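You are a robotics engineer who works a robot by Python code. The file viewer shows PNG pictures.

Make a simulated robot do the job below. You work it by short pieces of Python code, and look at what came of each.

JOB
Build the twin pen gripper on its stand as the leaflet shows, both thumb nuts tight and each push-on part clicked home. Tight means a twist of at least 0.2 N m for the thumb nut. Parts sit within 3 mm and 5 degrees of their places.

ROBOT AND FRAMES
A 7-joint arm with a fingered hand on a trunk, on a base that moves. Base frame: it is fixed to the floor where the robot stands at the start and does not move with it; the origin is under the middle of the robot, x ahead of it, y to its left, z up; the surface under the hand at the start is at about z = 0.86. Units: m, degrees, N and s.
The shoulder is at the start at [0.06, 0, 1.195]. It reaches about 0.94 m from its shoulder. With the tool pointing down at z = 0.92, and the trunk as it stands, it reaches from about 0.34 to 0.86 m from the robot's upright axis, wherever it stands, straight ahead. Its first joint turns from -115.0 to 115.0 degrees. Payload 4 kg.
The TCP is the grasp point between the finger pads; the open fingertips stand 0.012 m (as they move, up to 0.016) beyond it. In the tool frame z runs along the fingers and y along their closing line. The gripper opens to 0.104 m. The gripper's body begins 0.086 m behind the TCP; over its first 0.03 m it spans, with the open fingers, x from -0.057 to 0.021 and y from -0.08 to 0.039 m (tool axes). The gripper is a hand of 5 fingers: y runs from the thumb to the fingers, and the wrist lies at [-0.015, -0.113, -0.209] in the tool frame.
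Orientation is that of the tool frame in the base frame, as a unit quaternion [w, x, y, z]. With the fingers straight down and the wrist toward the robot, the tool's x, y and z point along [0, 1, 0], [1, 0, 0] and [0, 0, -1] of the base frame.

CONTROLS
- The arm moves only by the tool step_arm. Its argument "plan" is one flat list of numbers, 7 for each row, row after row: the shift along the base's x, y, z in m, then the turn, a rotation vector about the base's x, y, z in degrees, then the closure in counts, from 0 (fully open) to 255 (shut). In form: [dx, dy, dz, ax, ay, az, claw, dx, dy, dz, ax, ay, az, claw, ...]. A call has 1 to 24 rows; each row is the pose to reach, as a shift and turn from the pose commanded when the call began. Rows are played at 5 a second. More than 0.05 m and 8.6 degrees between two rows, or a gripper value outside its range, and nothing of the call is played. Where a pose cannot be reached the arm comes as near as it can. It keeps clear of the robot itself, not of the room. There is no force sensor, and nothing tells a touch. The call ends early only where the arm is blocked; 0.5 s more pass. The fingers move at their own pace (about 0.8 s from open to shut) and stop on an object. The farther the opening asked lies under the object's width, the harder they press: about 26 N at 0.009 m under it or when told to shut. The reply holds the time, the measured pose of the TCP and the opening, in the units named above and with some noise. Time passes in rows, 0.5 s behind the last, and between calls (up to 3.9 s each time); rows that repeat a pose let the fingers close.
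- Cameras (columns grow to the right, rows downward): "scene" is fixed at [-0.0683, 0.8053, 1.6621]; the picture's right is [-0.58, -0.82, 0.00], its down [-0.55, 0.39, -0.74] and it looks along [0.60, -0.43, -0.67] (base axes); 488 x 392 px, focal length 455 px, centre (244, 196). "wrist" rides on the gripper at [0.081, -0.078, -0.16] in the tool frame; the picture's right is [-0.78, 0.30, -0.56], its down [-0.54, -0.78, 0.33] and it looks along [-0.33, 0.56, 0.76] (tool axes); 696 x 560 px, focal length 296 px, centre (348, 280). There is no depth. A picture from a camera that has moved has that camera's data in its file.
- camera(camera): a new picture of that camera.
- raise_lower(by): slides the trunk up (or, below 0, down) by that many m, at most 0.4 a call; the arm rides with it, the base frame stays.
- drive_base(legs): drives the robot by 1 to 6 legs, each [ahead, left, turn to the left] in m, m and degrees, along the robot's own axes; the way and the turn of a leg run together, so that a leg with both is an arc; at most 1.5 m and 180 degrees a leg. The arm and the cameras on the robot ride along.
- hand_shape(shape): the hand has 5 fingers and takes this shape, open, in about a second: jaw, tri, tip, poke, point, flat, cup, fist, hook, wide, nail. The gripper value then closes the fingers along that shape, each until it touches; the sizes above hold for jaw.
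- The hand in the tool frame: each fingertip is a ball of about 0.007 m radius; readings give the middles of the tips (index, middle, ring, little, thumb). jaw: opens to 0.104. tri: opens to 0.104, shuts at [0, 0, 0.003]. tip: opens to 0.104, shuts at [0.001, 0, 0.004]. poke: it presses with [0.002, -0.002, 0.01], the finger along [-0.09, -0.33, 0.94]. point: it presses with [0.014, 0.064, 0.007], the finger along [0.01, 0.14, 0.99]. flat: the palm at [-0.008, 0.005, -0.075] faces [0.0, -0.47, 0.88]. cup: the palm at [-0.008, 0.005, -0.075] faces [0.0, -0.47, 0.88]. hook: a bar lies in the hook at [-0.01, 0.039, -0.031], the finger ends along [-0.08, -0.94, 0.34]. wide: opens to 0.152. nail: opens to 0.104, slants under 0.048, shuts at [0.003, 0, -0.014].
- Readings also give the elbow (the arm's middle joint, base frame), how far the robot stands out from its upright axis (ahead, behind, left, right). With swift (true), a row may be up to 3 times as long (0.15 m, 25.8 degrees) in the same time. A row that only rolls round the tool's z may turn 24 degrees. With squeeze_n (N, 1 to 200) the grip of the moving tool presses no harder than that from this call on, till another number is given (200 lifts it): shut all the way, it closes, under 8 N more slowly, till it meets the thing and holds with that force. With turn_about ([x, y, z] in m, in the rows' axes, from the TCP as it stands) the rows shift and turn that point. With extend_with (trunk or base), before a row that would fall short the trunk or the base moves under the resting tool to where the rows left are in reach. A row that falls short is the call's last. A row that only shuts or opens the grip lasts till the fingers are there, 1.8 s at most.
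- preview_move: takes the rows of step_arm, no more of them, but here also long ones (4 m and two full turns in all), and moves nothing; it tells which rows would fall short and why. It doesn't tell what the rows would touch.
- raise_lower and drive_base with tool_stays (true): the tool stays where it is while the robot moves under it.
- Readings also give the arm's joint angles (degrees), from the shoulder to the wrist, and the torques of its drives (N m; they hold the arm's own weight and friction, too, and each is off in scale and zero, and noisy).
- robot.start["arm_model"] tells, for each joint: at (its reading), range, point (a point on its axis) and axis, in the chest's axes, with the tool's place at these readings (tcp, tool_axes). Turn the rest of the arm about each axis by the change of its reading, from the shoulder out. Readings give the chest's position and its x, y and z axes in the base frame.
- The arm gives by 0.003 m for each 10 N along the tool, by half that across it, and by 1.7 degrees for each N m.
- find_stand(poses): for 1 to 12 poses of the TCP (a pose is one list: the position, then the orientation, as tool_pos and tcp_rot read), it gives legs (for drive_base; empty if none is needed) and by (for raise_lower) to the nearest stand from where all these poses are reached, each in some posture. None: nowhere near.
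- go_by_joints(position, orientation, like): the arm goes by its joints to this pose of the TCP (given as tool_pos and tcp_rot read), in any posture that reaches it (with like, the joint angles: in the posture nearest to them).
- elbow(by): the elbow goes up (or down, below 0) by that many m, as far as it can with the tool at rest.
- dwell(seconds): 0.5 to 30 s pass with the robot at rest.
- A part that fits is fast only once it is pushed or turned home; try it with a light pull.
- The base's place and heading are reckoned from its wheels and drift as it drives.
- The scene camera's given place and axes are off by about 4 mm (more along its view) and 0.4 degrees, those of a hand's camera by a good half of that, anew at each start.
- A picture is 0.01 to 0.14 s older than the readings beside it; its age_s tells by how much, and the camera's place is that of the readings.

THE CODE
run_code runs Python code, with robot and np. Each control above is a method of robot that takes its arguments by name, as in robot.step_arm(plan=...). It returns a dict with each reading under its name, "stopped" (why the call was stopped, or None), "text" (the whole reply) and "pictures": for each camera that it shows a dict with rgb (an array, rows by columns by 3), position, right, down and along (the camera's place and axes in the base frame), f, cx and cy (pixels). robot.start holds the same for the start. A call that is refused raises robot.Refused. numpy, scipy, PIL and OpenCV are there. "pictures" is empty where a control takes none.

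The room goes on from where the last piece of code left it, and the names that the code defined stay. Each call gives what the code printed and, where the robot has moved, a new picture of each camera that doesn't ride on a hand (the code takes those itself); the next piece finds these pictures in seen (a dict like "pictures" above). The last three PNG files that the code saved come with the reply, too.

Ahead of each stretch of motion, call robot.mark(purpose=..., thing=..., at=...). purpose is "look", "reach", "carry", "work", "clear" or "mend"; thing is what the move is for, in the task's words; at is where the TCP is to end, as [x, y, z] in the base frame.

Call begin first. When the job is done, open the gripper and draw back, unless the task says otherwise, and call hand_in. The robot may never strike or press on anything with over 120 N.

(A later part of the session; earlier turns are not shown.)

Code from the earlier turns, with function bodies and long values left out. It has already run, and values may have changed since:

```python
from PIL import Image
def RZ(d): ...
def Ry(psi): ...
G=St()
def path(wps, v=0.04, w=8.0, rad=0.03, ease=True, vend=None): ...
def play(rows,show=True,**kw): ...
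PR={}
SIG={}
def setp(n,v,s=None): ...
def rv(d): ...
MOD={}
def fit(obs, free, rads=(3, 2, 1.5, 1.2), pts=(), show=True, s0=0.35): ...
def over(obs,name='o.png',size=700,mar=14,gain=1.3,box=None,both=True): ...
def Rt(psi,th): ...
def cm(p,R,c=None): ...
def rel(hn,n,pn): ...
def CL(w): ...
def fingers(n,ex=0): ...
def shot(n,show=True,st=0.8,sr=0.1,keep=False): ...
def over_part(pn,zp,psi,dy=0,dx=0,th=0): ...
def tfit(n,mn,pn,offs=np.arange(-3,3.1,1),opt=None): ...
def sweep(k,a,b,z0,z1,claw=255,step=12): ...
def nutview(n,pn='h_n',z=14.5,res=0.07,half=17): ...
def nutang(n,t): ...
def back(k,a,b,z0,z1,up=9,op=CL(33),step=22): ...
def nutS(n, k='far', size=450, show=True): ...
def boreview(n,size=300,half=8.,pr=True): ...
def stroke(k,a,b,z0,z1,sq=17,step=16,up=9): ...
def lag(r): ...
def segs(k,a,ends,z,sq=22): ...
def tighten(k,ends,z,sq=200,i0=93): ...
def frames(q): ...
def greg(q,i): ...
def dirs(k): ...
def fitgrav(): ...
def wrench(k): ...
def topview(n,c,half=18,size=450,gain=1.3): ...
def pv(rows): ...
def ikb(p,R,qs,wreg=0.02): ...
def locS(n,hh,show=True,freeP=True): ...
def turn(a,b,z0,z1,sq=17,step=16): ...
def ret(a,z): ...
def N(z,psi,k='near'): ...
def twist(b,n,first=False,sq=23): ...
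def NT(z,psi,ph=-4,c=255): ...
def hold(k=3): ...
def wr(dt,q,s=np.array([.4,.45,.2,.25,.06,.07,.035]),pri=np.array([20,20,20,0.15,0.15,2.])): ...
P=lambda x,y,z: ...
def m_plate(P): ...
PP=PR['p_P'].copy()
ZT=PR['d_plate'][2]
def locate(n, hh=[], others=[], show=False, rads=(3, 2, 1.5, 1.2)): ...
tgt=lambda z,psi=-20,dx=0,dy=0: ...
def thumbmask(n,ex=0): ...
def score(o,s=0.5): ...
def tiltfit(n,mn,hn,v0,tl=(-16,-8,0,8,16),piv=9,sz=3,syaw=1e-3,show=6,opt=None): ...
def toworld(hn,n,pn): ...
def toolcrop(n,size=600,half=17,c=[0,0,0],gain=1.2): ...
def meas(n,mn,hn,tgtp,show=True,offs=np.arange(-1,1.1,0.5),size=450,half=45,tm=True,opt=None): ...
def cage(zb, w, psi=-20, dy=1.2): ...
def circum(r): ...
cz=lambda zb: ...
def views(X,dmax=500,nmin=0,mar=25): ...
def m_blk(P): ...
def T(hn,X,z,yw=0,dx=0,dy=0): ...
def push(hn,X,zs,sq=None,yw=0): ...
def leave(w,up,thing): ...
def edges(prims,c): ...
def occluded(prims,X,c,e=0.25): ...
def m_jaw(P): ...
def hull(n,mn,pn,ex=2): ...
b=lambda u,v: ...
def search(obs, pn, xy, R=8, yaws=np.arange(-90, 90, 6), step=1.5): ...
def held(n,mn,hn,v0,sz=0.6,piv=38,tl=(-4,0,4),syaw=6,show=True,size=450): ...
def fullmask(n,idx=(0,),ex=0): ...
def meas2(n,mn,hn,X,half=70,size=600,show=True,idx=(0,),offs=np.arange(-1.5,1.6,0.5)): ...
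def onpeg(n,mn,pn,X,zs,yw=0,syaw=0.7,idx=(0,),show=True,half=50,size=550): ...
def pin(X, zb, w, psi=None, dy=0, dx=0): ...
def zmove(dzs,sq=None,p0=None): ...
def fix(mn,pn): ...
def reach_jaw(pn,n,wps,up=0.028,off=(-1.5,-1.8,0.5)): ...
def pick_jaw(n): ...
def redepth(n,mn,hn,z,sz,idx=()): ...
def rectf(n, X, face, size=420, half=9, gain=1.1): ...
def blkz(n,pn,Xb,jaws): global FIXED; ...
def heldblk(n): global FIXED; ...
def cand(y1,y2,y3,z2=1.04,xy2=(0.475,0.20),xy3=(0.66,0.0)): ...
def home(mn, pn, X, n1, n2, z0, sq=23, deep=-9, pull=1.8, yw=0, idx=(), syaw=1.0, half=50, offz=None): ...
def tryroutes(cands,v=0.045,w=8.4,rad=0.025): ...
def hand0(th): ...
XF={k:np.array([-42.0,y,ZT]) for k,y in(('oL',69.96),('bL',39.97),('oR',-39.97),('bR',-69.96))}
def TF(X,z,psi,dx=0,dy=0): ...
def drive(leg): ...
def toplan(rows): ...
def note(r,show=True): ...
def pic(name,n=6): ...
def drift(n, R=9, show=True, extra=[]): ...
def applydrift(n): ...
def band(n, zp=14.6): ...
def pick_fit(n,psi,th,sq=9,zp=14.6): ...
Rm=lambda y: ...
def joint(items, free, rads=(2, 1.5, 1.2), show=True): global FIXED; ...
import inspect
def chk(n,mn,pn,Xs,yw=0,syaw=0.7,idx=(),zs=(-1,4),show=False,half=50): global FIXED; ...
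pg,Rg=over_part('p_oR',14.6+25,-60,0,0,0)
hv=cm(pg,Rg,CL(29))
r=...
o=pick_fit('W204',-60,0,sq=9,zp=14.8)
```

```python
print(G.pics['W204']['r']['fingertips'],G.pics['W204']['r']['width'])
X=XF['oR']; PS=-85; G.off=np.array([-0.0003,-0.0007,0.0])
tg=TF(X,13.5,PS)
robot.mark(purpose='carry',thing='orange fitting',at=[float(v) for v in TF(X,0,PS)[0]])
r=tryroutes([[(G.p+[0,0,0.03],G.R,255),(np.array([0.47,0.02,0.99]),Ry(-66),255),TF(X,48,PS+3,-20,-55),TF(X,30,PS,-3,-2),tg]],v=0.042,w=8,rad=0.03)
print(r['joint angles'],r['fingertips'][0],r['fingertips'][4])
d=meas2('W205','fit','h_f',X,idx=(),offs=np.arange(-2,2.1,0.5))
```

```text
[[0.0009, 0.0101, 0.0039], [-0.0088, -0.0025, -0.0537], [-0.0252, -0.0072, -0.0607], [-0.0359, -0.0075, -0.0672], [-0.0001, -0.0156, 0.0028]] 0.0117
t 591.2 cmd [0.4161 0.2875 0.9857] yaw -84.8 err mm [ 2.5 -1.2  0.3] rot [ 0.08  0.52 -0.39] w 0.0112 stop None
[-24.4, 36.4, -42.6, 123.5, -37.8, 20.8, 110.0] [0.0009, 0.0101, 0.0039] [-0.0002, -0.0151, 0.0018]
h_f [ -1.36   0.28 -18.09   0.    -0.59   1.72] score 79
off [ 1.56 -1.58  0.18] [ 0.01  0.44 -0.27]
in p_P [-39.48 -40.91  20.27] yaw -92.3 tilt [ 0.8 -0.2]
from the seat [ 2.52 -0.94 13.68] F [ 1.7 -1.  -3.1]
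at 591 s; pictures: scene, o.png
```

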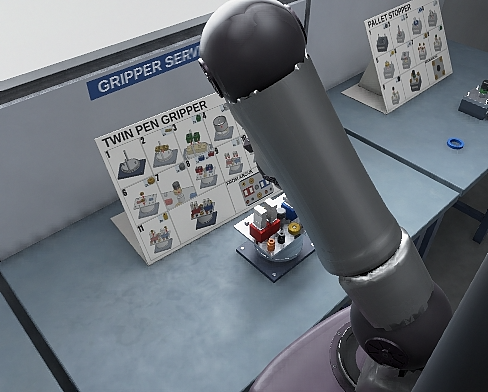

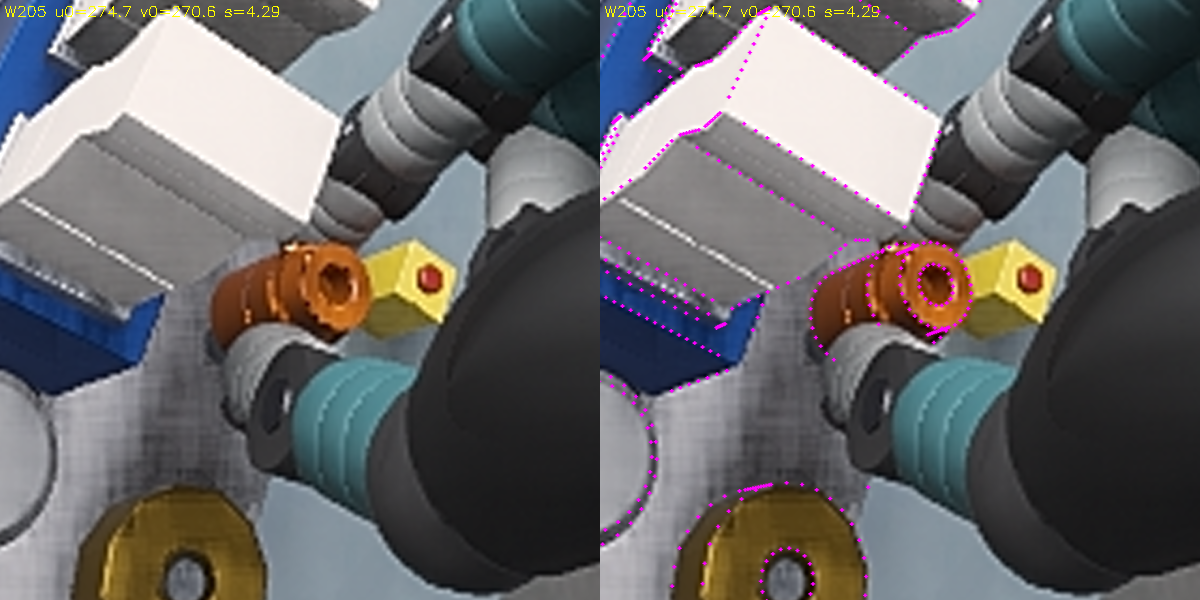

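```python
r=play([TF(X,12.3,PS),TF(X,11,PS)])
d=meas2('W206','fit','h_f',X,idx=(),offs=np.arange(-1,1.1,0.5))
```

```text
t 592.4 cmd [0.4135 0.2884 0.983 ] yaw -84.8 err mm [ 1.6 -2.5 -0.3] rot [-0.01  0.3  -0.34] w 0.0112 stop None
h_f [ -1.46   0.29 -18.08   0.    -0.57   1.96] score 77
off [ 0.48 -1.65 -0.46] [ 0.2   0.28 -0.33]
in p_P [-43.01 -39.75  16.96] yaw -92.3 tilt [ 0.4 -0.2]
from the seat [-1.01  0.22 10.38] F [-1.   1.6  2.1]
at 592 s; pictures: scene, o.png
```

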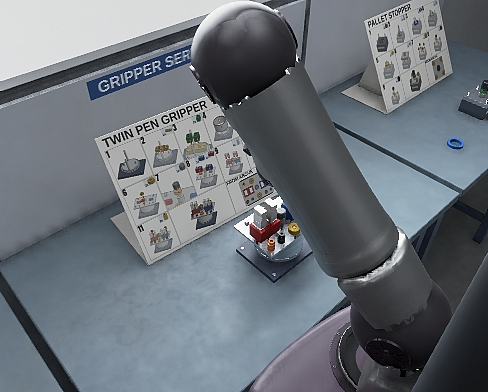

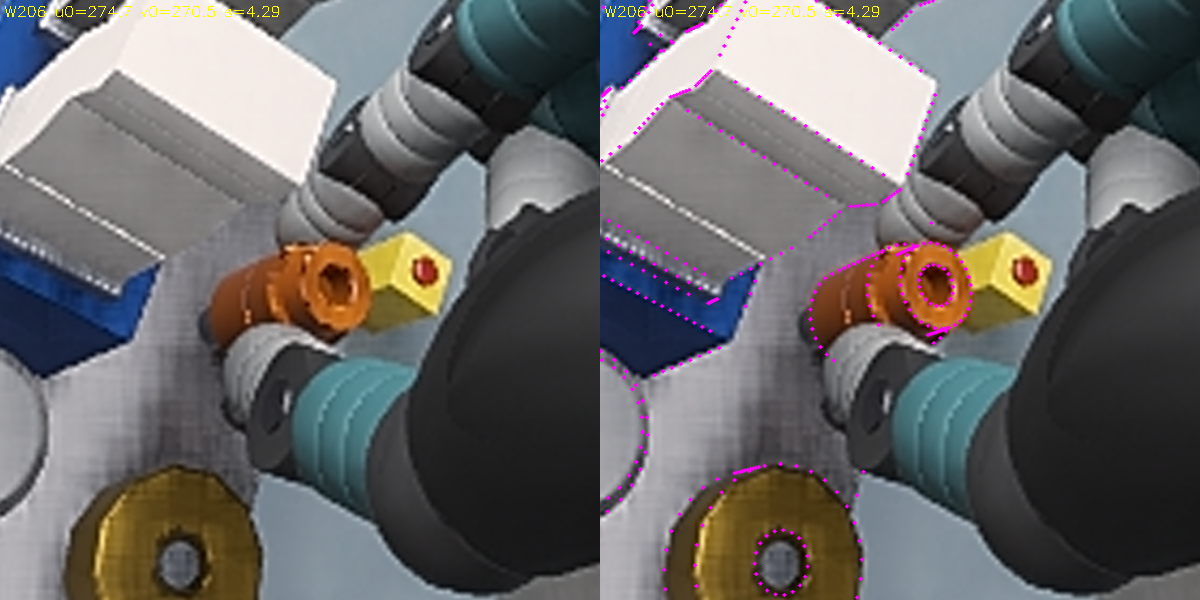

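```python
r=play([TF(X,10,PS,-0.3),TF(X,8,PS,-0.3),TF(X,6,PS,-0.3),TF(X,4,PS,-0.3)])
off0=G.off.copy(); offR0=G.offR.copy()
d=meas2('W207','fit','h_f',X,idx=(),offs=np.arange(-1,1.1,0.5)); print(r['fingertips'][0],r['fingertips'][4])
```

```text
t 593.8 cmd [0.4143 0.2884 0.9766] yaw -84.7 err mm [ 0.1 -2.1 -1.6] rot [-0.05  0.58 -0.41] w 0.0114 stop None
h_f [ -0.59   1.84 -18.06   0.     5.49   0.82] score 70
off [-1.23 -1.33 -0.84] [ 0.08  0.46 -0.39]
in p_P [-42.5  -40.4   10.26] yaw -92.3 tilt [-1.5 -5.8]
from the seat [-0.5  -0.43  3.68] F [-1.5  2.5  0.2]
[0.0009, 0.0101, 0.0039] [0.0014, -0.0138, 0.0014]
at 594 s; pictures: scene, o.png
```

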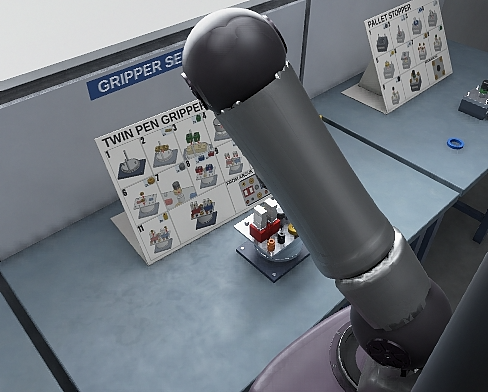

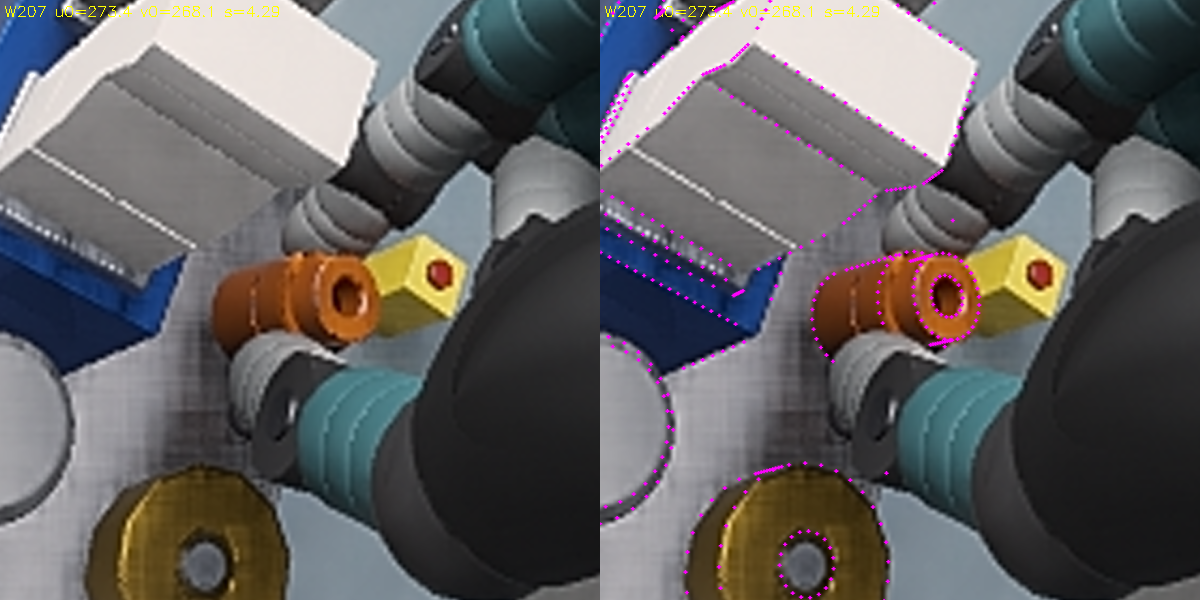

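```python
sh=RZ(PP[3])@np.array([0.002,0,0]); p0=G.p.copy()
r=play([(p0+sh*0.7+[0,0,-0.0003],G.R,255),(p0+sh+[0,0,-0.0015],G.R,255)])
d=meas2('W208','fit','h_f',X,idx=(),offs=np.arange(-1.5,1.6,0.5)); print(r['fingertips'][0],r['fingertips'][4])
```

```text
t 594.5 cmd [0.4162 0.2887 0.9751] yaw -84.7 err mm [-0.9 -1.8 -0.5] rot [ 0.18  0.59 -0.41] w 0.0114 stop None
h_f [ -0.67   0.53 -18.06   0.     0.88   0.98] score 72
off [-1.9  -1.4  -0.74] [ 0.14  0.46 -0.39]
in p_P [-42.47 -40.24   8.85] yaw -92.3 tilt [-1.1 -1.2]
from the seat [-0.47 -0.27  2.27] F [ 1.2  1.9 -2.8]
[0.0011, 0.0122, 0.004] [0.0014, -0.0138, 0.0014]
at 594 s; pictures: scene, o.png
```

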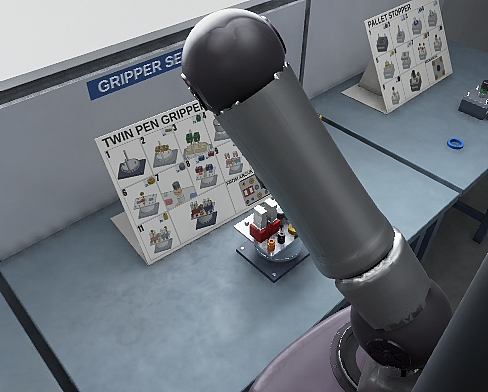

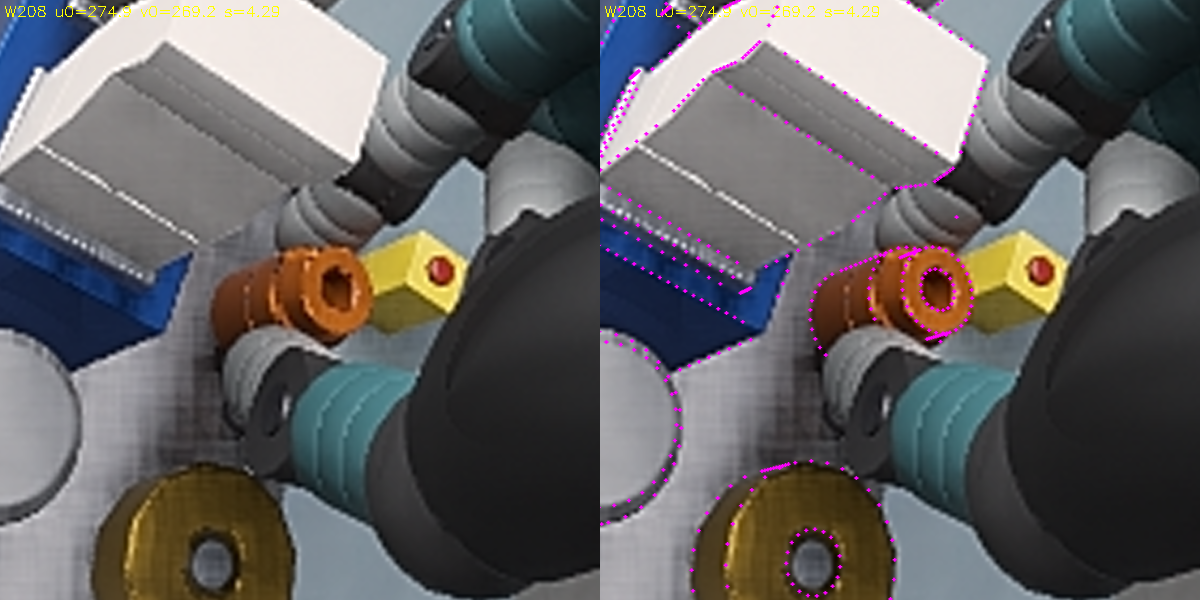

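```python
robot.mark(purpose='work',thing='orange fitting',at=[float(v) for v in G.p-[0,0,0.0023]])
G.psave=G.p.copy()
ok=home('fit','p_FoR',X,'W209','W210',2.27,sq=17,deep=-6.5,pull=2.8,syaw=1e-3,offz=-0.0007); print(ok)
```

```text
t 595.5 cmd [0.4162 0.2887 0.9664] yaw -84.7 err mm [ 2.6 -2.4  3.7] rot [ 0.07  0.36 -0.41] w 0.01 stop None
[0.0016, 0.0109, 0.0037] [-0.0033, -0.0131, 0.0027] F [ -2.5   2.6 -11.4]
W209 on peg [ 0.02 -0.03  0.44] yaw,tilt [ 0.  -0.1  0.2] score 69 | tcp over the seat 15.74 off [ 0.6 -1.   3.4]
pull to 0.44
t 596.4 cmd [0.4162 0.2887 0.9733] yaw -84.7 err mm [ 0.7 -2.1 -3.4] rot [ 0.19  0.36 -0.29] w 0.0098 stop None
[0.0016, 0.0109, 0.0037] [0.0004, -0.0132, 0.0024] F [-1.6  3.7  3.4]
W210 on peg [ 0.05 -0.07  0.19] yaw,tilt [0.  0.1 0.1] score 66 | tcp over the seat 16.83 off [-0.3 -1.4 -2.4]
True
at 596 s; pictures: scene, o.png
```

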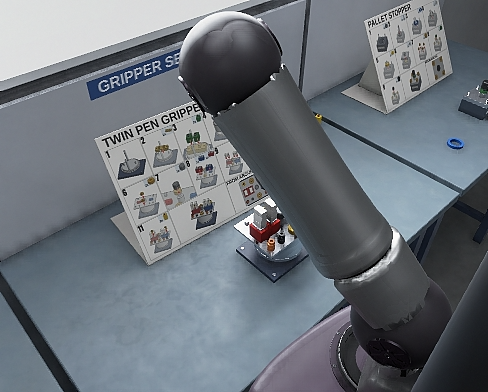

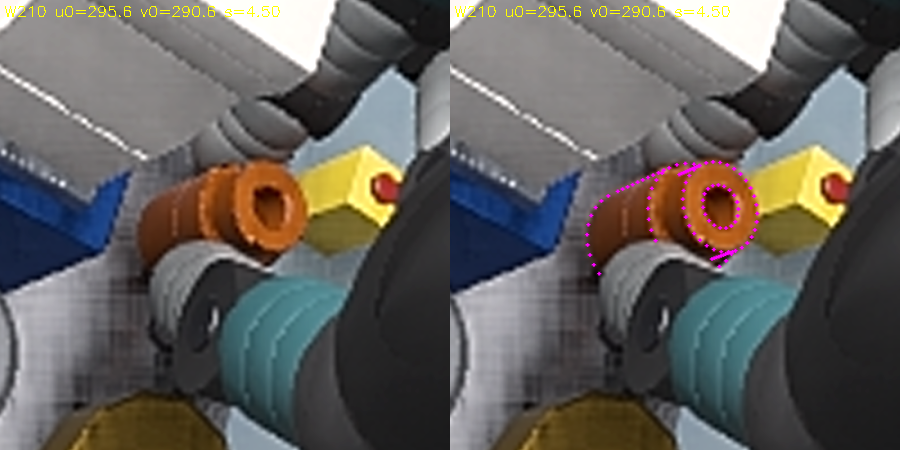

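```python
fix('fit','p_FoR')
robot.mark(purpose='clear',thing='orange fitting',at=[float(G.p[0]),float(G.p[1]),1.01])
p0=G.p+[0,0,-0.0015]; play([(p0,G.R,CL(19.5))],show=False)
G.off=np.array([-0.0009,-0.0004,-0.0009]); THb=-8
pg,Rg=over_part('p_bR',20.9+22,-35,0,0,THb); hv=cm(pg+[0.0005,0.001,0],Rg,CL(27))
robot.mark(purpose='reach',thing='black fitting',at=[float(v) for v in over_part('p_bR',20.9,-35,0,0,THb)[0]])
r=tryroutes([[(p0+[0,0,0.014],G.R,CL(20)),(p0+[-0.005,-0.004,0.045],G.R,CL(23)),(np.array([0.44,0.15,1.03]),Rt(-72,-3),CL(27)),(hv[0]+[-0.01,0.005,0.045],Rt(-38,THb),CL(27)),hv]],v=0.045,w=8.4,rad=0.02)
shot('W211'); o=tfit('W211','fit','p_bR',offs=np.arange(-7,7.1,1)); over([o],size=450,gain=1.6); print(r['joint angles'])
Image.fromarray(G.pics['W211']['rgb']).resize((1392,1120),Image.BICUBIC).save('w.png')
```

```text
t 600.9 cmd [0.6451 0.022  0.907 ] yaw -34.6 err mm [ 0.1 -1.4 -2.2] rot [ 0.11  0.69 -0.35] w 0.024 stop None
W211 tcp [644.24  22.59 905.9 ] off [-0.88  0.55 -1.06] [ 0.09  0.76 -0.35]
p_t [644.    23.13   0.  ] +- [0.09 0.11 0.  ]
[('W211', 'fit', 106, 0.16)]
[57.2, 76.2, 36.1, 52.3, -39.3, 23.9, 11.1]
at 601 s; pictures: scene, o.png, w.png
```

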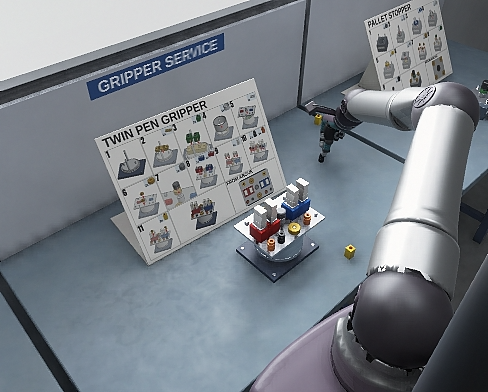

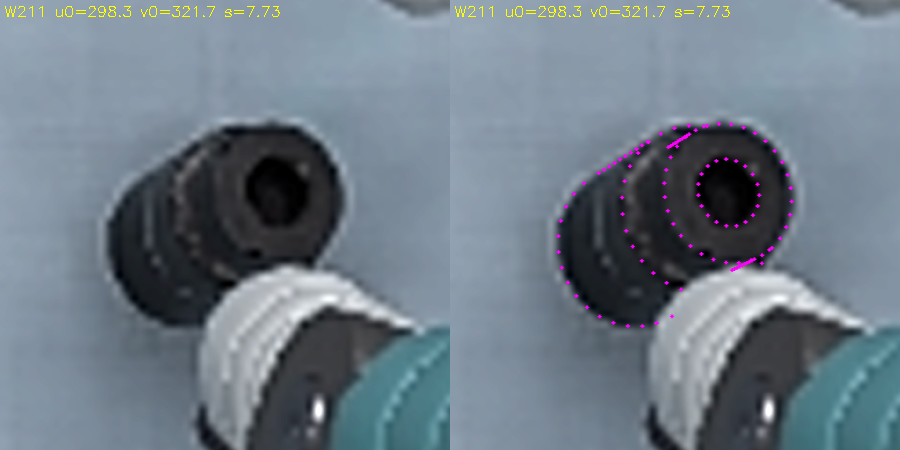

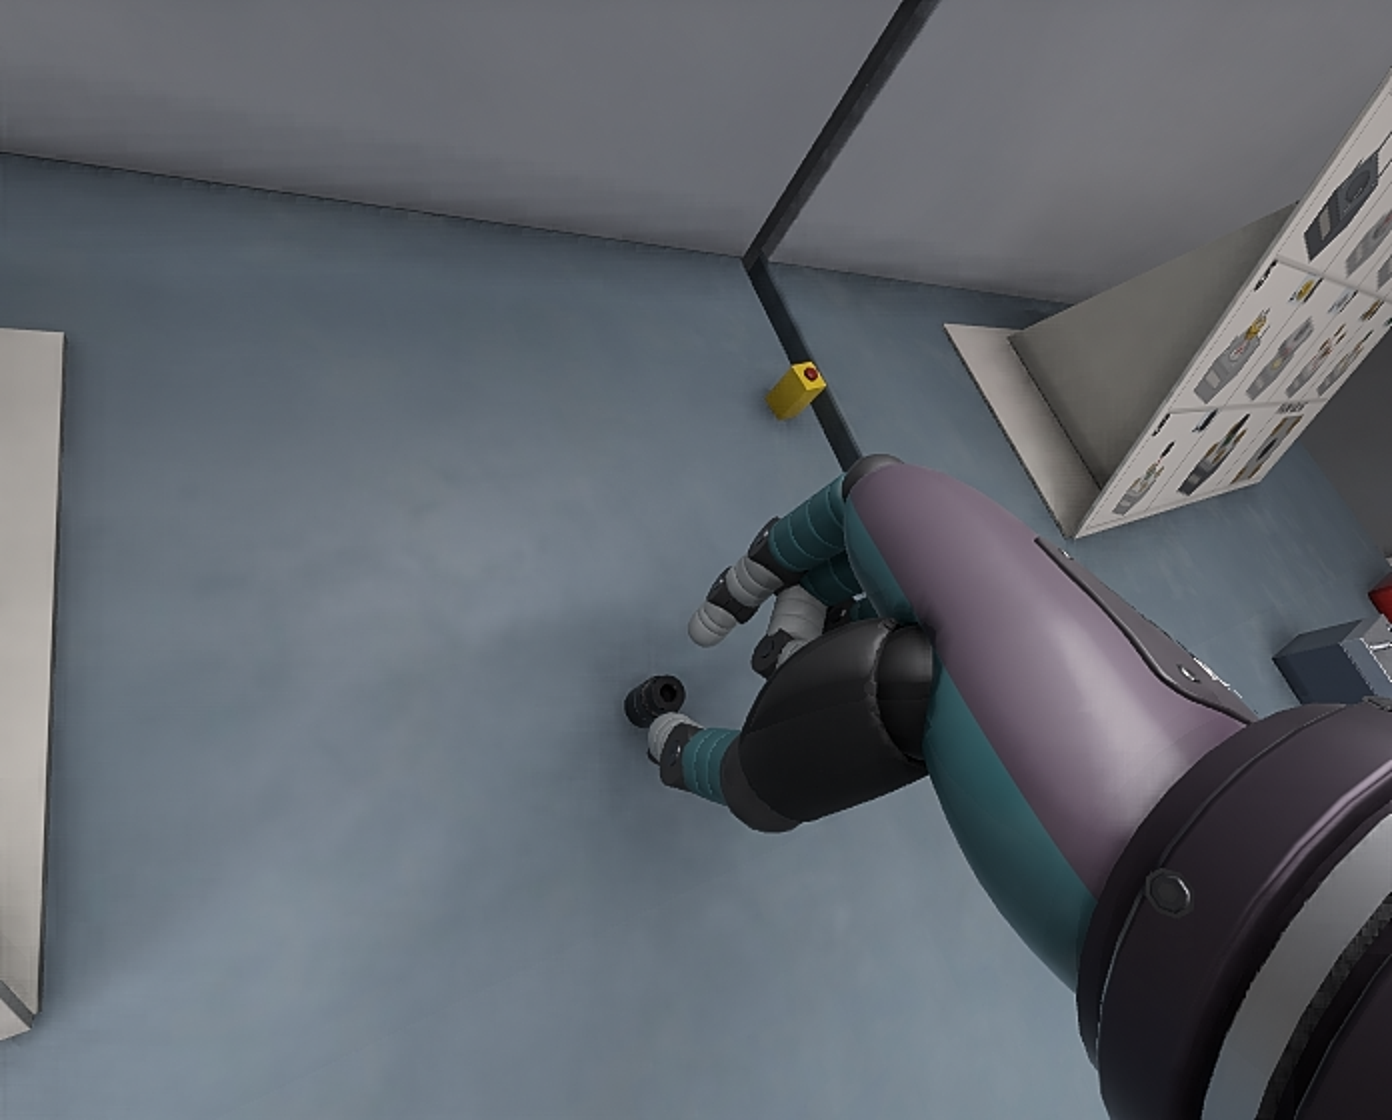

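```python
o=pick_fit('W212',-35,THb,sq=9,zp=20.5); print(G.pics['W212']['r']['fingertips'][0],G.pics['W212']['r']['fingertips'][4])
```

```text
t 602.0 cmd [0.6446 0.0222 0.8847] yaw -34.7 err mm [-1.2 -1.6 -2.4] rot [-0.32  0.5  -0.35] w 0.024 stop None
p_t [644.21  22.12   0.  ] +- [0.08 0.1  0.  ]
[('W212a', 'fit', 123, 0.23)]
band in the tool frame [-0.28 -0.28  2.8 ] [-0.4 20.3  4.3] [ -0.2 -20.7   3.4]
t 603.5 cmd [0.6446 0.0213 0.8852] yaw -34.7 err mm [ 1.3 -1.1 -1.4] rot [-0.32  0.5  -0.35] w 0.0093 stop None
[0.0008, 0.0093, 0.005] [-0.0001, -0.0137, 0.003] [-0.2  0.2 -1.7]
h_f [ -2.7   -2.75 -23.69   0.    -8.21   1.64] +- [0.31 0.25 0.39 0.   0.61 0.93]
[('W212', 'fit', 74, 0.17)]
at the pinch [-2.11  0.18 -3.41] score 49
[0.0008, 0.0093, 0.005] [-0.0001, -0.0137, 0.003]
at 603 s; pictures: scene, o.png
```

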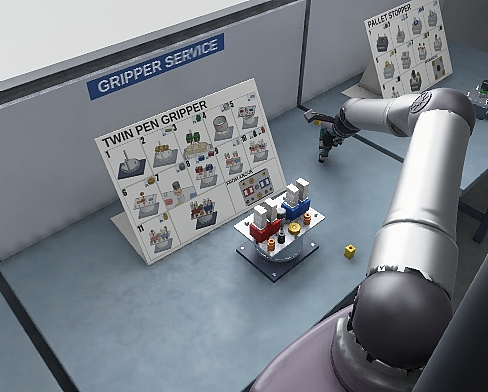

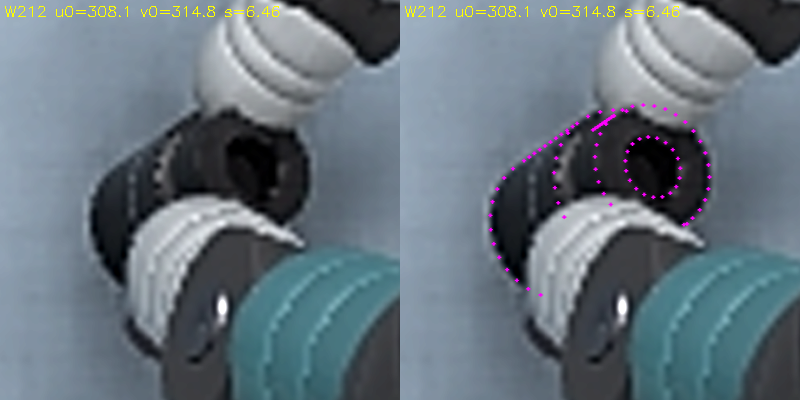

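```python
X=XF['bR']; PS=-103; G.off=np.array([0.0,-0.0014,-0.0004]); G.offR=rv([0.1,0.45,-0.38])
tg=TF(X,16,PS)
robot.mark(purpose='carry',thing='black fitting',at=[float(v) for v in TF(X,0,PS)[0]])
r=tryroutes([[(G.p+[0,0,0.03],G.R,255),(np.array([0.55,0.07,1.0]),Rt(-58,THb),255),TF(X,52,PS+8,-8,-50),TF(X,36,PS,-1,-1),tg]],v=0.04,w=8,rad=0.025)
print(r['joint angles'],r['fingertips'][0],r['fingertips'][4],r['width'])
d=meas2('W213','fit','h_f',X,idx=(),offs=np.arange(-2,2.1,0.5))
```

```text
t 607.4 cmd [0.4181 0.2575 0.9944] yaw -102.8 err mm [ 1.6 -0.5 -0.3] rot [ 0.36  0.37 -0.48] w 0.0082 stop None
[-25.5, 39.8, -47.9, 120.6, -24.6, 24.2, 114.5] [0.0008, 0.0093, 0.005] [0.0009, -0.0136, 0.0017] 0.0082
h_f [ -3.81  -1.62 -23.71   0.    -7.91   3.28] score 54
off [-0.09  0.66 -0.69] [ 0.48  0.32 -0.4 ]
in p_P [-40.31 -67.11  22.44] yaw -110.2 tilt [ 1.8 -1. ]
from the seat [ 1.69  2.85 15.85] F [ 1.9 -1.4 -4.2]
at 607 s; pictures: scene, o.png
```

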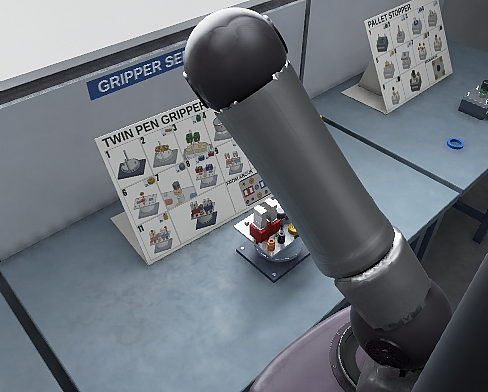

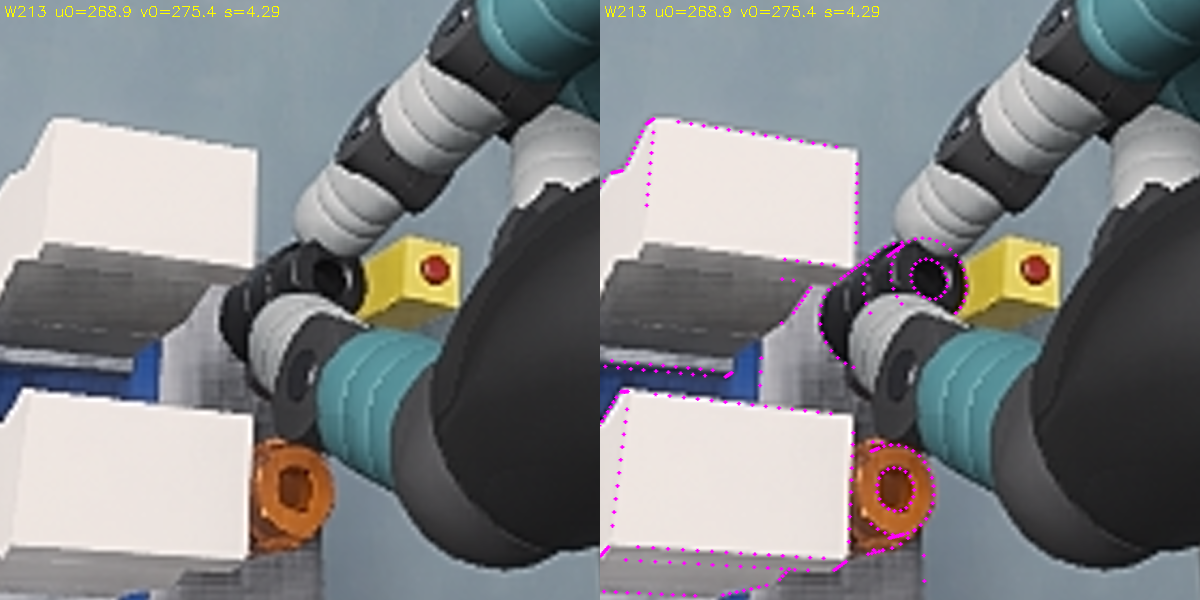

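```python
r=play([TF(X,14.5,PS,0.5,0.6),TF(X,13,PS,0.5,0.6),TF(X,11.5,PS,0.5,0.6)])
d=meas2('W214','fit','h_f',X,idx=(),offs=np.arange(-1,1.1,0.5))
```

```text
t 608.5 cmd [0.4175 0.2559 0.9901] yaw -102.9 err mm [ 1.3 -0.   0.3] rot [ 0.4   0.48 -0.31] w 0.0089 stop None
h_f [ -4.07  -2.16 -23.7    0.    -8.32   3.97] score 47
off [ 0.04  0.32 -0.5 ] [ 0.42  0.36 -0.31]
in p_P [-41.86 -69.3   18.18] yaw -110.1 tilt [0.7 0.2]
from the seat [ 0.14  0.66 11.6 ] F [ 0.3  0.1 -1.9]
at 609 s; pictures: scene, o.png
```

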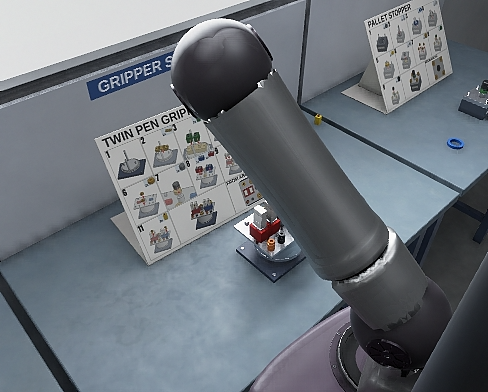

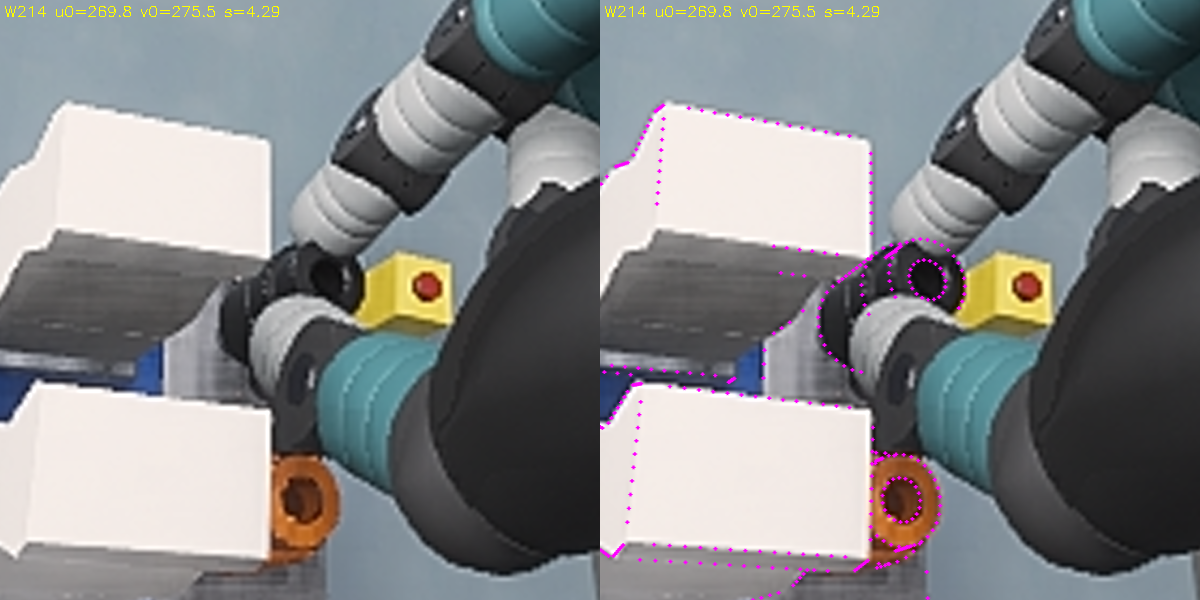

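```python
r=play([TF(X,z,PS,0.3,0) for z in(10.3,8.3,6.3,4.3)])
d=meas2('W215','fit','h_f',X,idx=(),offs=np.arange(-1.5,1.6,0.5)); print(r['fingertips'][0],r['fingertips'][4])
```

```text
t 609.7 cmd [0.4177 0.2556 0.9828] yaw -103.0 err mm [-0.4 -1.2  0.1] rot [ 0.25  0.4  -0.23] w 0.0089 stop None
h_f [ -4.56  -1.39 -23.71   0.    -5.97   4.93] score 50
off [-1.01 -0.19 -0.76] [ 0.36  0.49 -0.17]
in p_P [-41.97 -70.15  10.69] yaw -110.0 tilt [ 0.  -2.4]
from the seat [ 0.03 -0.19  4.11] F [ 0.2 -1.3 -3. ]
[0.0008, 0.0093, 0.005] [-0.0001, -0.0127, 0.0019]
at 610 s; pictures: scene, o.png
```

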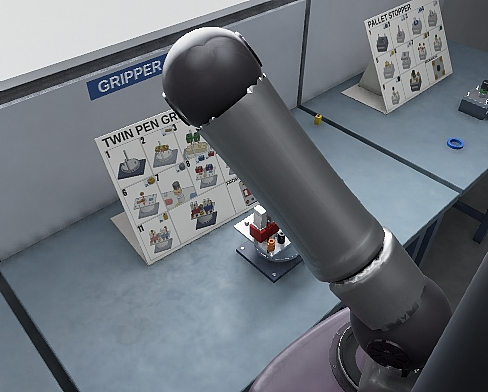

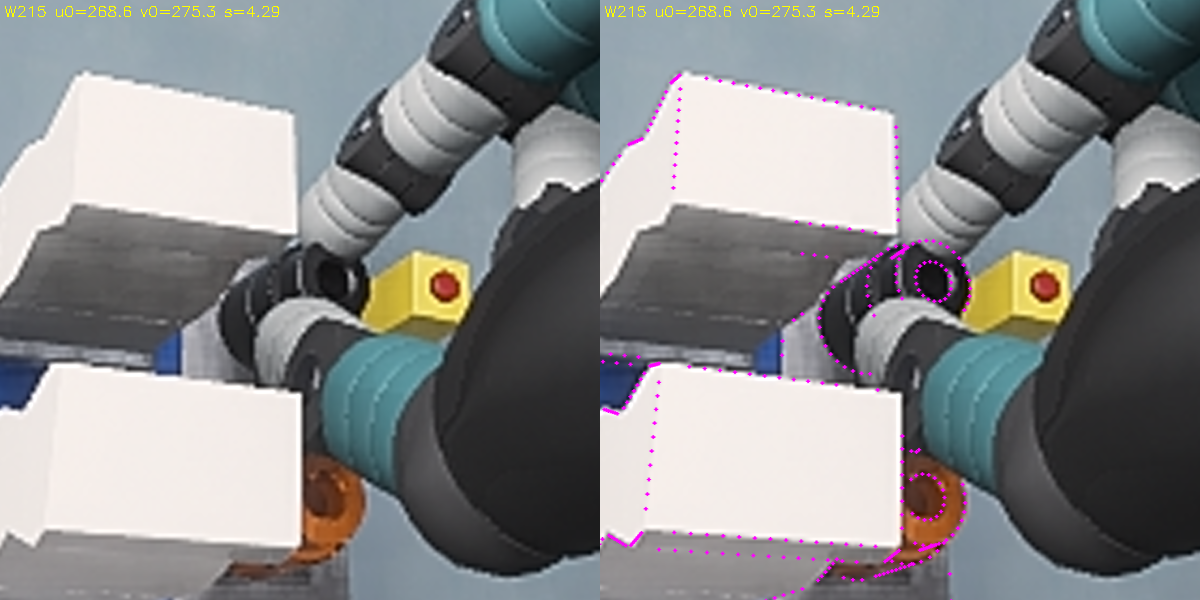

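```python
src=inspect.getsource(home).replace("offz=None):","offz=None,sh=(0,0)):").replace("pz=G.p-[0,0,z0/1000];","pz=G.p-[0,0,z0/1000]+RZ(PP[3])@[sh[0]/1000,sh[1]/1000,0];")
exec(src)
robot.mark(purpose='work',thing='black fitting',at=[float(v) for v in G.p-[0,0,0.0041]])
ok=home('fit','p_FbR',X,'W216','W217',4.1,sq=17,deep=-6.8,pull=2.4,syaw=1e-3,offz=-0.0007,sh=(1.0,0.1)); print(ok)
```

```text
t 610.8 cmd [0.4186 0.2558 0.9719] yaw -103.0 err mm [ 1.  -0.2  6.1] rot [ 0.25  0.4  -0.23] w 0.0076 stop None
[0.0016, 0.0081, 0.0042] [0.0002, -0.0119, 0.0024] F [  1.2  -1.1 -18. ]
W216 on peg [-0.06  0.02 -0.02] yaw,tilt [ 0.  -0.2  0.4] score 48 | tcp over the seat 23.72 off [-0.3  0.7  5.8]
pull to 2.12
t 611.7 cmd [0.4186 0.2558 0.9809] yaw -103.0 err mm [ 1.9 -0.1 -1.5] rot [ 0.28  0.63 -0.23] w 0.0067 stop None
[0.0016, 0.0081, 0.0042] [-0.0019, -0.0116, 0.0019] F [0.3 0.6 2. ]
W217 on peg [-0.02  0.01  0.36] yaw,tilt [0.  0.1 0.5] score 53 | tcp over the seat 25.26 off [-0.   0.7 -1.6]
True
at 612 s; pictures: scene, o.png
```

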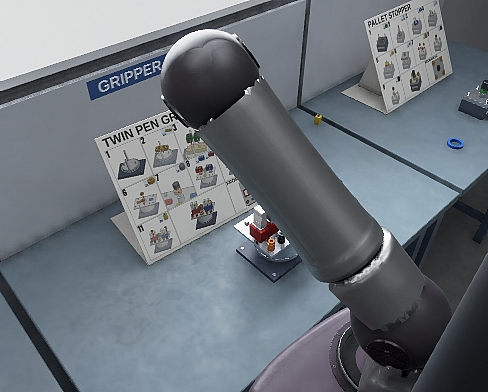

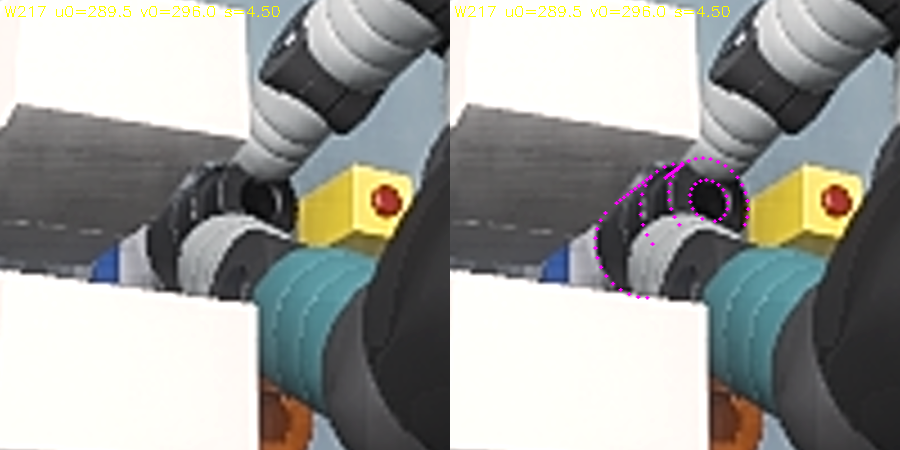

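```python
fix('fit','p_FbR')
print([p for p in MOD['plate'](PR)])
vs=views([342.9,210.1,875],nmin=196); print(vs)
obs=[(n,'yel','p_y1') for n in('W196','W202','W205','W206','W208','W215')]
for o in obs: fingers(o[0])
setp('p_y1',PR['p_y1'],[5,5,5]); fit(obs,['p_y1'],rads=(3,2,1.5,1.2)); over(obs,size=300,name='o.png')
setp('p_y2',[800,-100,0],[8,8,10]); o2=search([('W211','yel','p_y2')],'p_y2',(800,-100),R=24,yaws=np.arange(-45,45,6),step=2); over(o2,size=400,name='t.png')
```

```text
[('box', 0, 0, 0, np.float64(6.585004429719953), np.float64(115.85000225964323), np.float64(167.21133403139564), {'n': 3}), ('cyl', 0, 0, np.float64(6.585004429719953), np.float64(24.478048808844513), np.float64(10.90542187246627)), ('cyl', 0, 0, np.float64(24.478048808844513), np.float64(32.45574526723447), np.float64(4.867935897940218), {'n': 0.6}), ('circ', 0, 0, np.float64(33.54296164595259), np.float64(3.409525784928525), {'n': 0.5}), ('box', 0, np.float64(47.97871250226093), np.float64(6.585004429719953), np.float64(17.019075759252463), np.float64(13.76414456750373), np.float64(29.75837636629083)), ('box', 0, np.float64(-47.97871250226093), np.float64(6.585004429719953), np.float64(17.019075759252463), np.float64(13.76414456750373), np.float64(29.75837636629083)), ('cyl', np.float64(-41.98055351735831), np.float64(69.9579472245431), np.float64(6.585004429719953), np.float64(15.78429314888064), np.float64(3.4012204919122553), {'n': 0.6}), ('cyl', np.float64(-41.98055351735831), np.float64(39.97333076885421), np.float64(6.585004429719953), np.float64(15.78429314888064), np.float64(3.4012204919122553), {'n': 0.6}), ('cyl', np.float64(-41.98055351735831), np.float64(-39.97333076885421), np.float64(6.585004429719953), np.float64(15.78429314888064), np.float64(3.4012204919122553), {'n': 0.6}),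 ('cyl', np.float64(-41.98055351735831), np.float64(-69.9579472245431), np.float64(6.585004429719953), np.float64(15.78429314888064), np.float64(3.4012204919122553), {'n': 0.6}), ('box', np.float64(42.03053165386666), np.float64(59.94974492554423), np.float64(6.585004429719953), np.float64(14.60484268743982), np.float64(7.914321811026214), np.float64(7.914321811026214), {'n': 0.4}), ('box', np.float64(42.03053165386666), np.float64(-59.94974492554423), np.float64(6.585004429719953), np.float64(14.60484268743982), np.float64(7.914321811026214), np.float64(7.914321811026214), {'n': 0.4}), ('circ', np.float64(-41.98055351735831), np.float64(69.9579472245431), np.float64(15.761301967902675), np.float64(2.342183833667424), {'n': 0.4}), ('circ', np.float64(-41.98055351735831), np.float64(39.97333076885421), np.float64(15.761301967902675), np.float64(2.342183833667424), {'n': 0.4}), ('circ', np.float64(-41.98055351735831), np.float64(-39.97333076885421), np.float64(15.761301967902675), np.float64(2.342183833667424), {'n': 0.4}), ('circ', np.float64(-41.98055351735831), np.float64(-69.9579472245431), np.float64(15.761301967902675), np.float64(2.342183833667424), {'n': 0.4}), ('rect', np.float64(42.03053165386666), np.float64(59.94974492554423), np.float64(15.952254524332112), np.float64(5.769960032969735), np.float64(5.769960032969735), {'n': 0.3}), ('rect', np.float64(42.03053165386666), np.float64(-59.94974492554423), np.float64(15.952254524332112), np.float64(5.769960032969735), np.float64(5.769960032969735), {'n': 0.3})]
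[('W216', 322), ('W217', 323), ('W215', 324), ('W209', 330), ('W210', 330), ('W214', 331), ('W208', 332), ('W207', 333), ('W213', 336), ('W206', 338), ('W205', 341)]
p_y1 [343.09 210.31   2.96] +- [0.06 0.07 0.53]
[('W196', 'yel', 98, 0.29), ('W202', 'yel', 112, 0.24), ('W205', 'yel', 71, 0.19), ('W206', 'yel', 80, 0.2), ('W208', 'yel', 65, 0.21), ('W215', 'yel', 53, 0.15)]
p_y2 [ 796.06 -100.16   16.73] +- [0.2  0.24 1.66]
[('W211', 'yel', 111, 0.24)]
at 612 s; pictures: o.png, t.png
```

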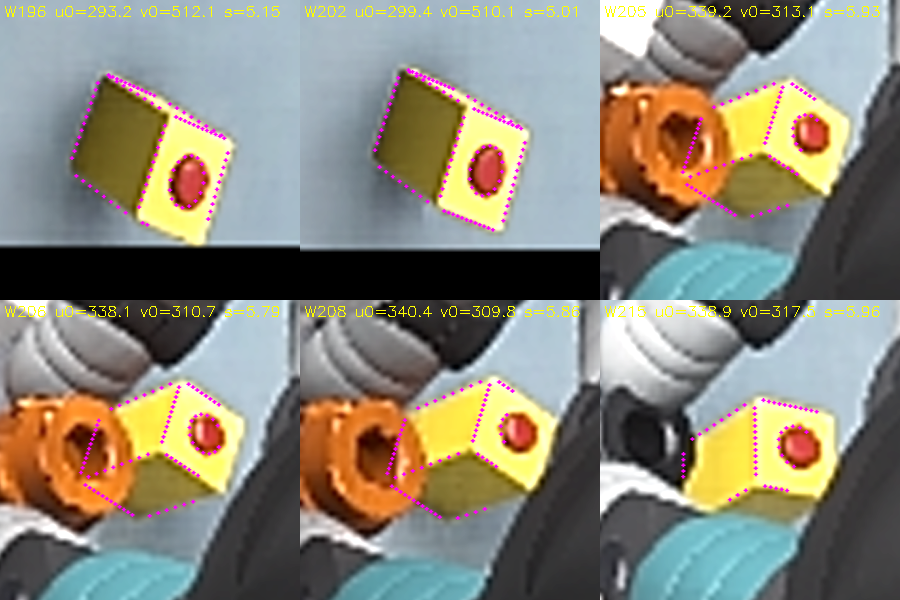

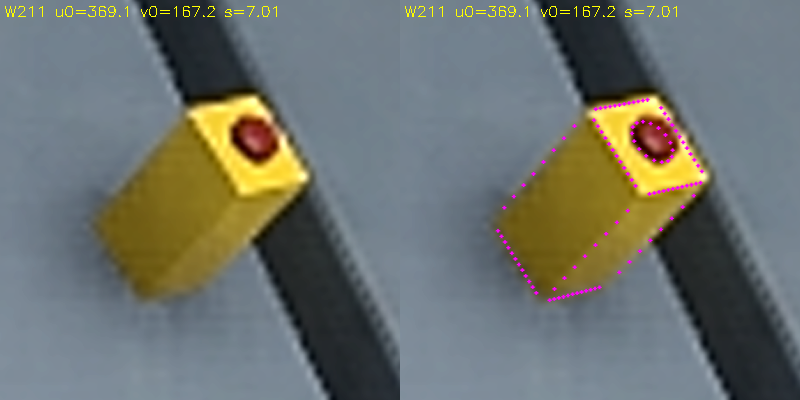

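```python
XY={'L':np.array([42.03,59.95,ZT]),'R':np.array([42.03,-59.95,ZT])}
p0=G.p+[0,0,-0.001]
pg,Rg=over_part('p_y1',20+24,3,0,0,0); hv=cm(pg,Rg,CL(29))
route=[(p0+[0,0,0.014],G.R,CL(19)),(p0+[-0.012,-0.004,0.04],G.R,CL(22)),(np.array([0.36,0.222,1.015]),Rt(-50,-3),CL(27)),(hv[0]+[0,0,0.05],Ry(-2),CL(29)),hv]
rows=path(route,0.045,8.4,0.02); print(len(rows),robot.preview_move(plan=toplan(rows))['text'][:500])
for k in 'LR':
    pl=P(*XY[k])/1000+[0,0,0.025]
    r2=path(route+[(hv[0]+[0,0,0.15],Ry(15),255),(np.array([pl[0]-0.02,pl[1]-0.03,1.08]),Ry(85),255),(pl+[0,0,0.05],Ry(97),255),(pl,Ry(97),255)],0.045,8.4,0.02)
    rr=r2[::-1][::2][::-1]; print(k,len(r2),robot.preview_move(plan=toplan(rr))['text'][:600])
```

```text
16 every row is in reach
fingertips at the last pose, as now bent (base frame): [[0.352, 0.209, 0.904], [0.342, 0.2, 0.967], [0.34, 0.183, 0.973], [0.34, 0.171, 0.979], [0.332, 0.206, 0.905]]
L 30 every row is in reach
fingertips at the last pose, as now bent (base frame): [[0.484, 0.402, 0.975], [0.494, 0.393, 1.038], [0.511, 0.392, 1.044], [0.523, 0.394, 1.05], [0.488, 0.383, 0.977]]
R 30 every row is in reach
fingertips at the last pose, as now bent (base frame): [[0.499, 0.283, 0.975], [0.509, 0.275, 1.038], [0.526, 0.274, 1.044], [0.538, 0.275, 1.05], [0.503, 0.264, 0.977]]
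at 612 s; pictures: scene
```

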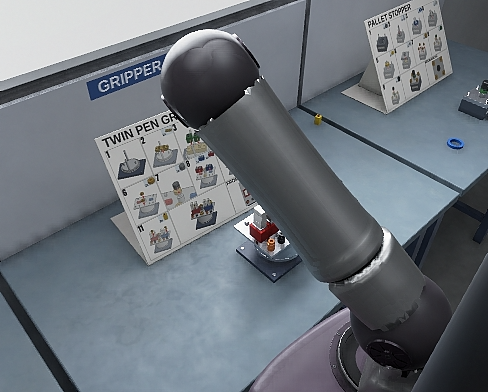

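```python
robot.mark(purpose='clear',thing='black fitting',at=[float(v) for v in p0+[-0.012,-0.004,0.04]])
play([(p0,G.R,CL(17.5))],show=False)
robot.mark(purpose='reach',thing='yellow sensor',at=[float(v) for v in over_part('p_y1',20,3)[0]])
r=tryroutes([route],v=0.045,w=8.4,rad=0.02)
shot('W218'); o=tfit('W218','yel','p_y1',offs=np.arange(-5,5.1,1)); over([o],size=450,gain=1.1); print(r['joint angles'])
Image.fromarray(G.pics['W218']['rgb']).resize((1392,1120),Image.BICUBIC).save('w.png')
```

```text
t 617.3 cmd [0.3441 0.2105 0.9079] yaw 3.2 err mm [-0.7 -0.3  1.5] rot [-0.52  0.22 -0.74] w 0.0305 stop None
W218 tcp [343.36 210.3  908.32] off [-0.73 -0.19  0.38] [-0.5   0.46 -0.72]
p_t [343.74 210.95   2.25] +- [0.09 0.08 0.82]
[('W218', 'yel', 108, 0.16)]
[16.6, 57.0, -48.5, 123.4, -69.7, -66.6, 34.9]
at 617 s; pictures: scene, o.png, w.png
```

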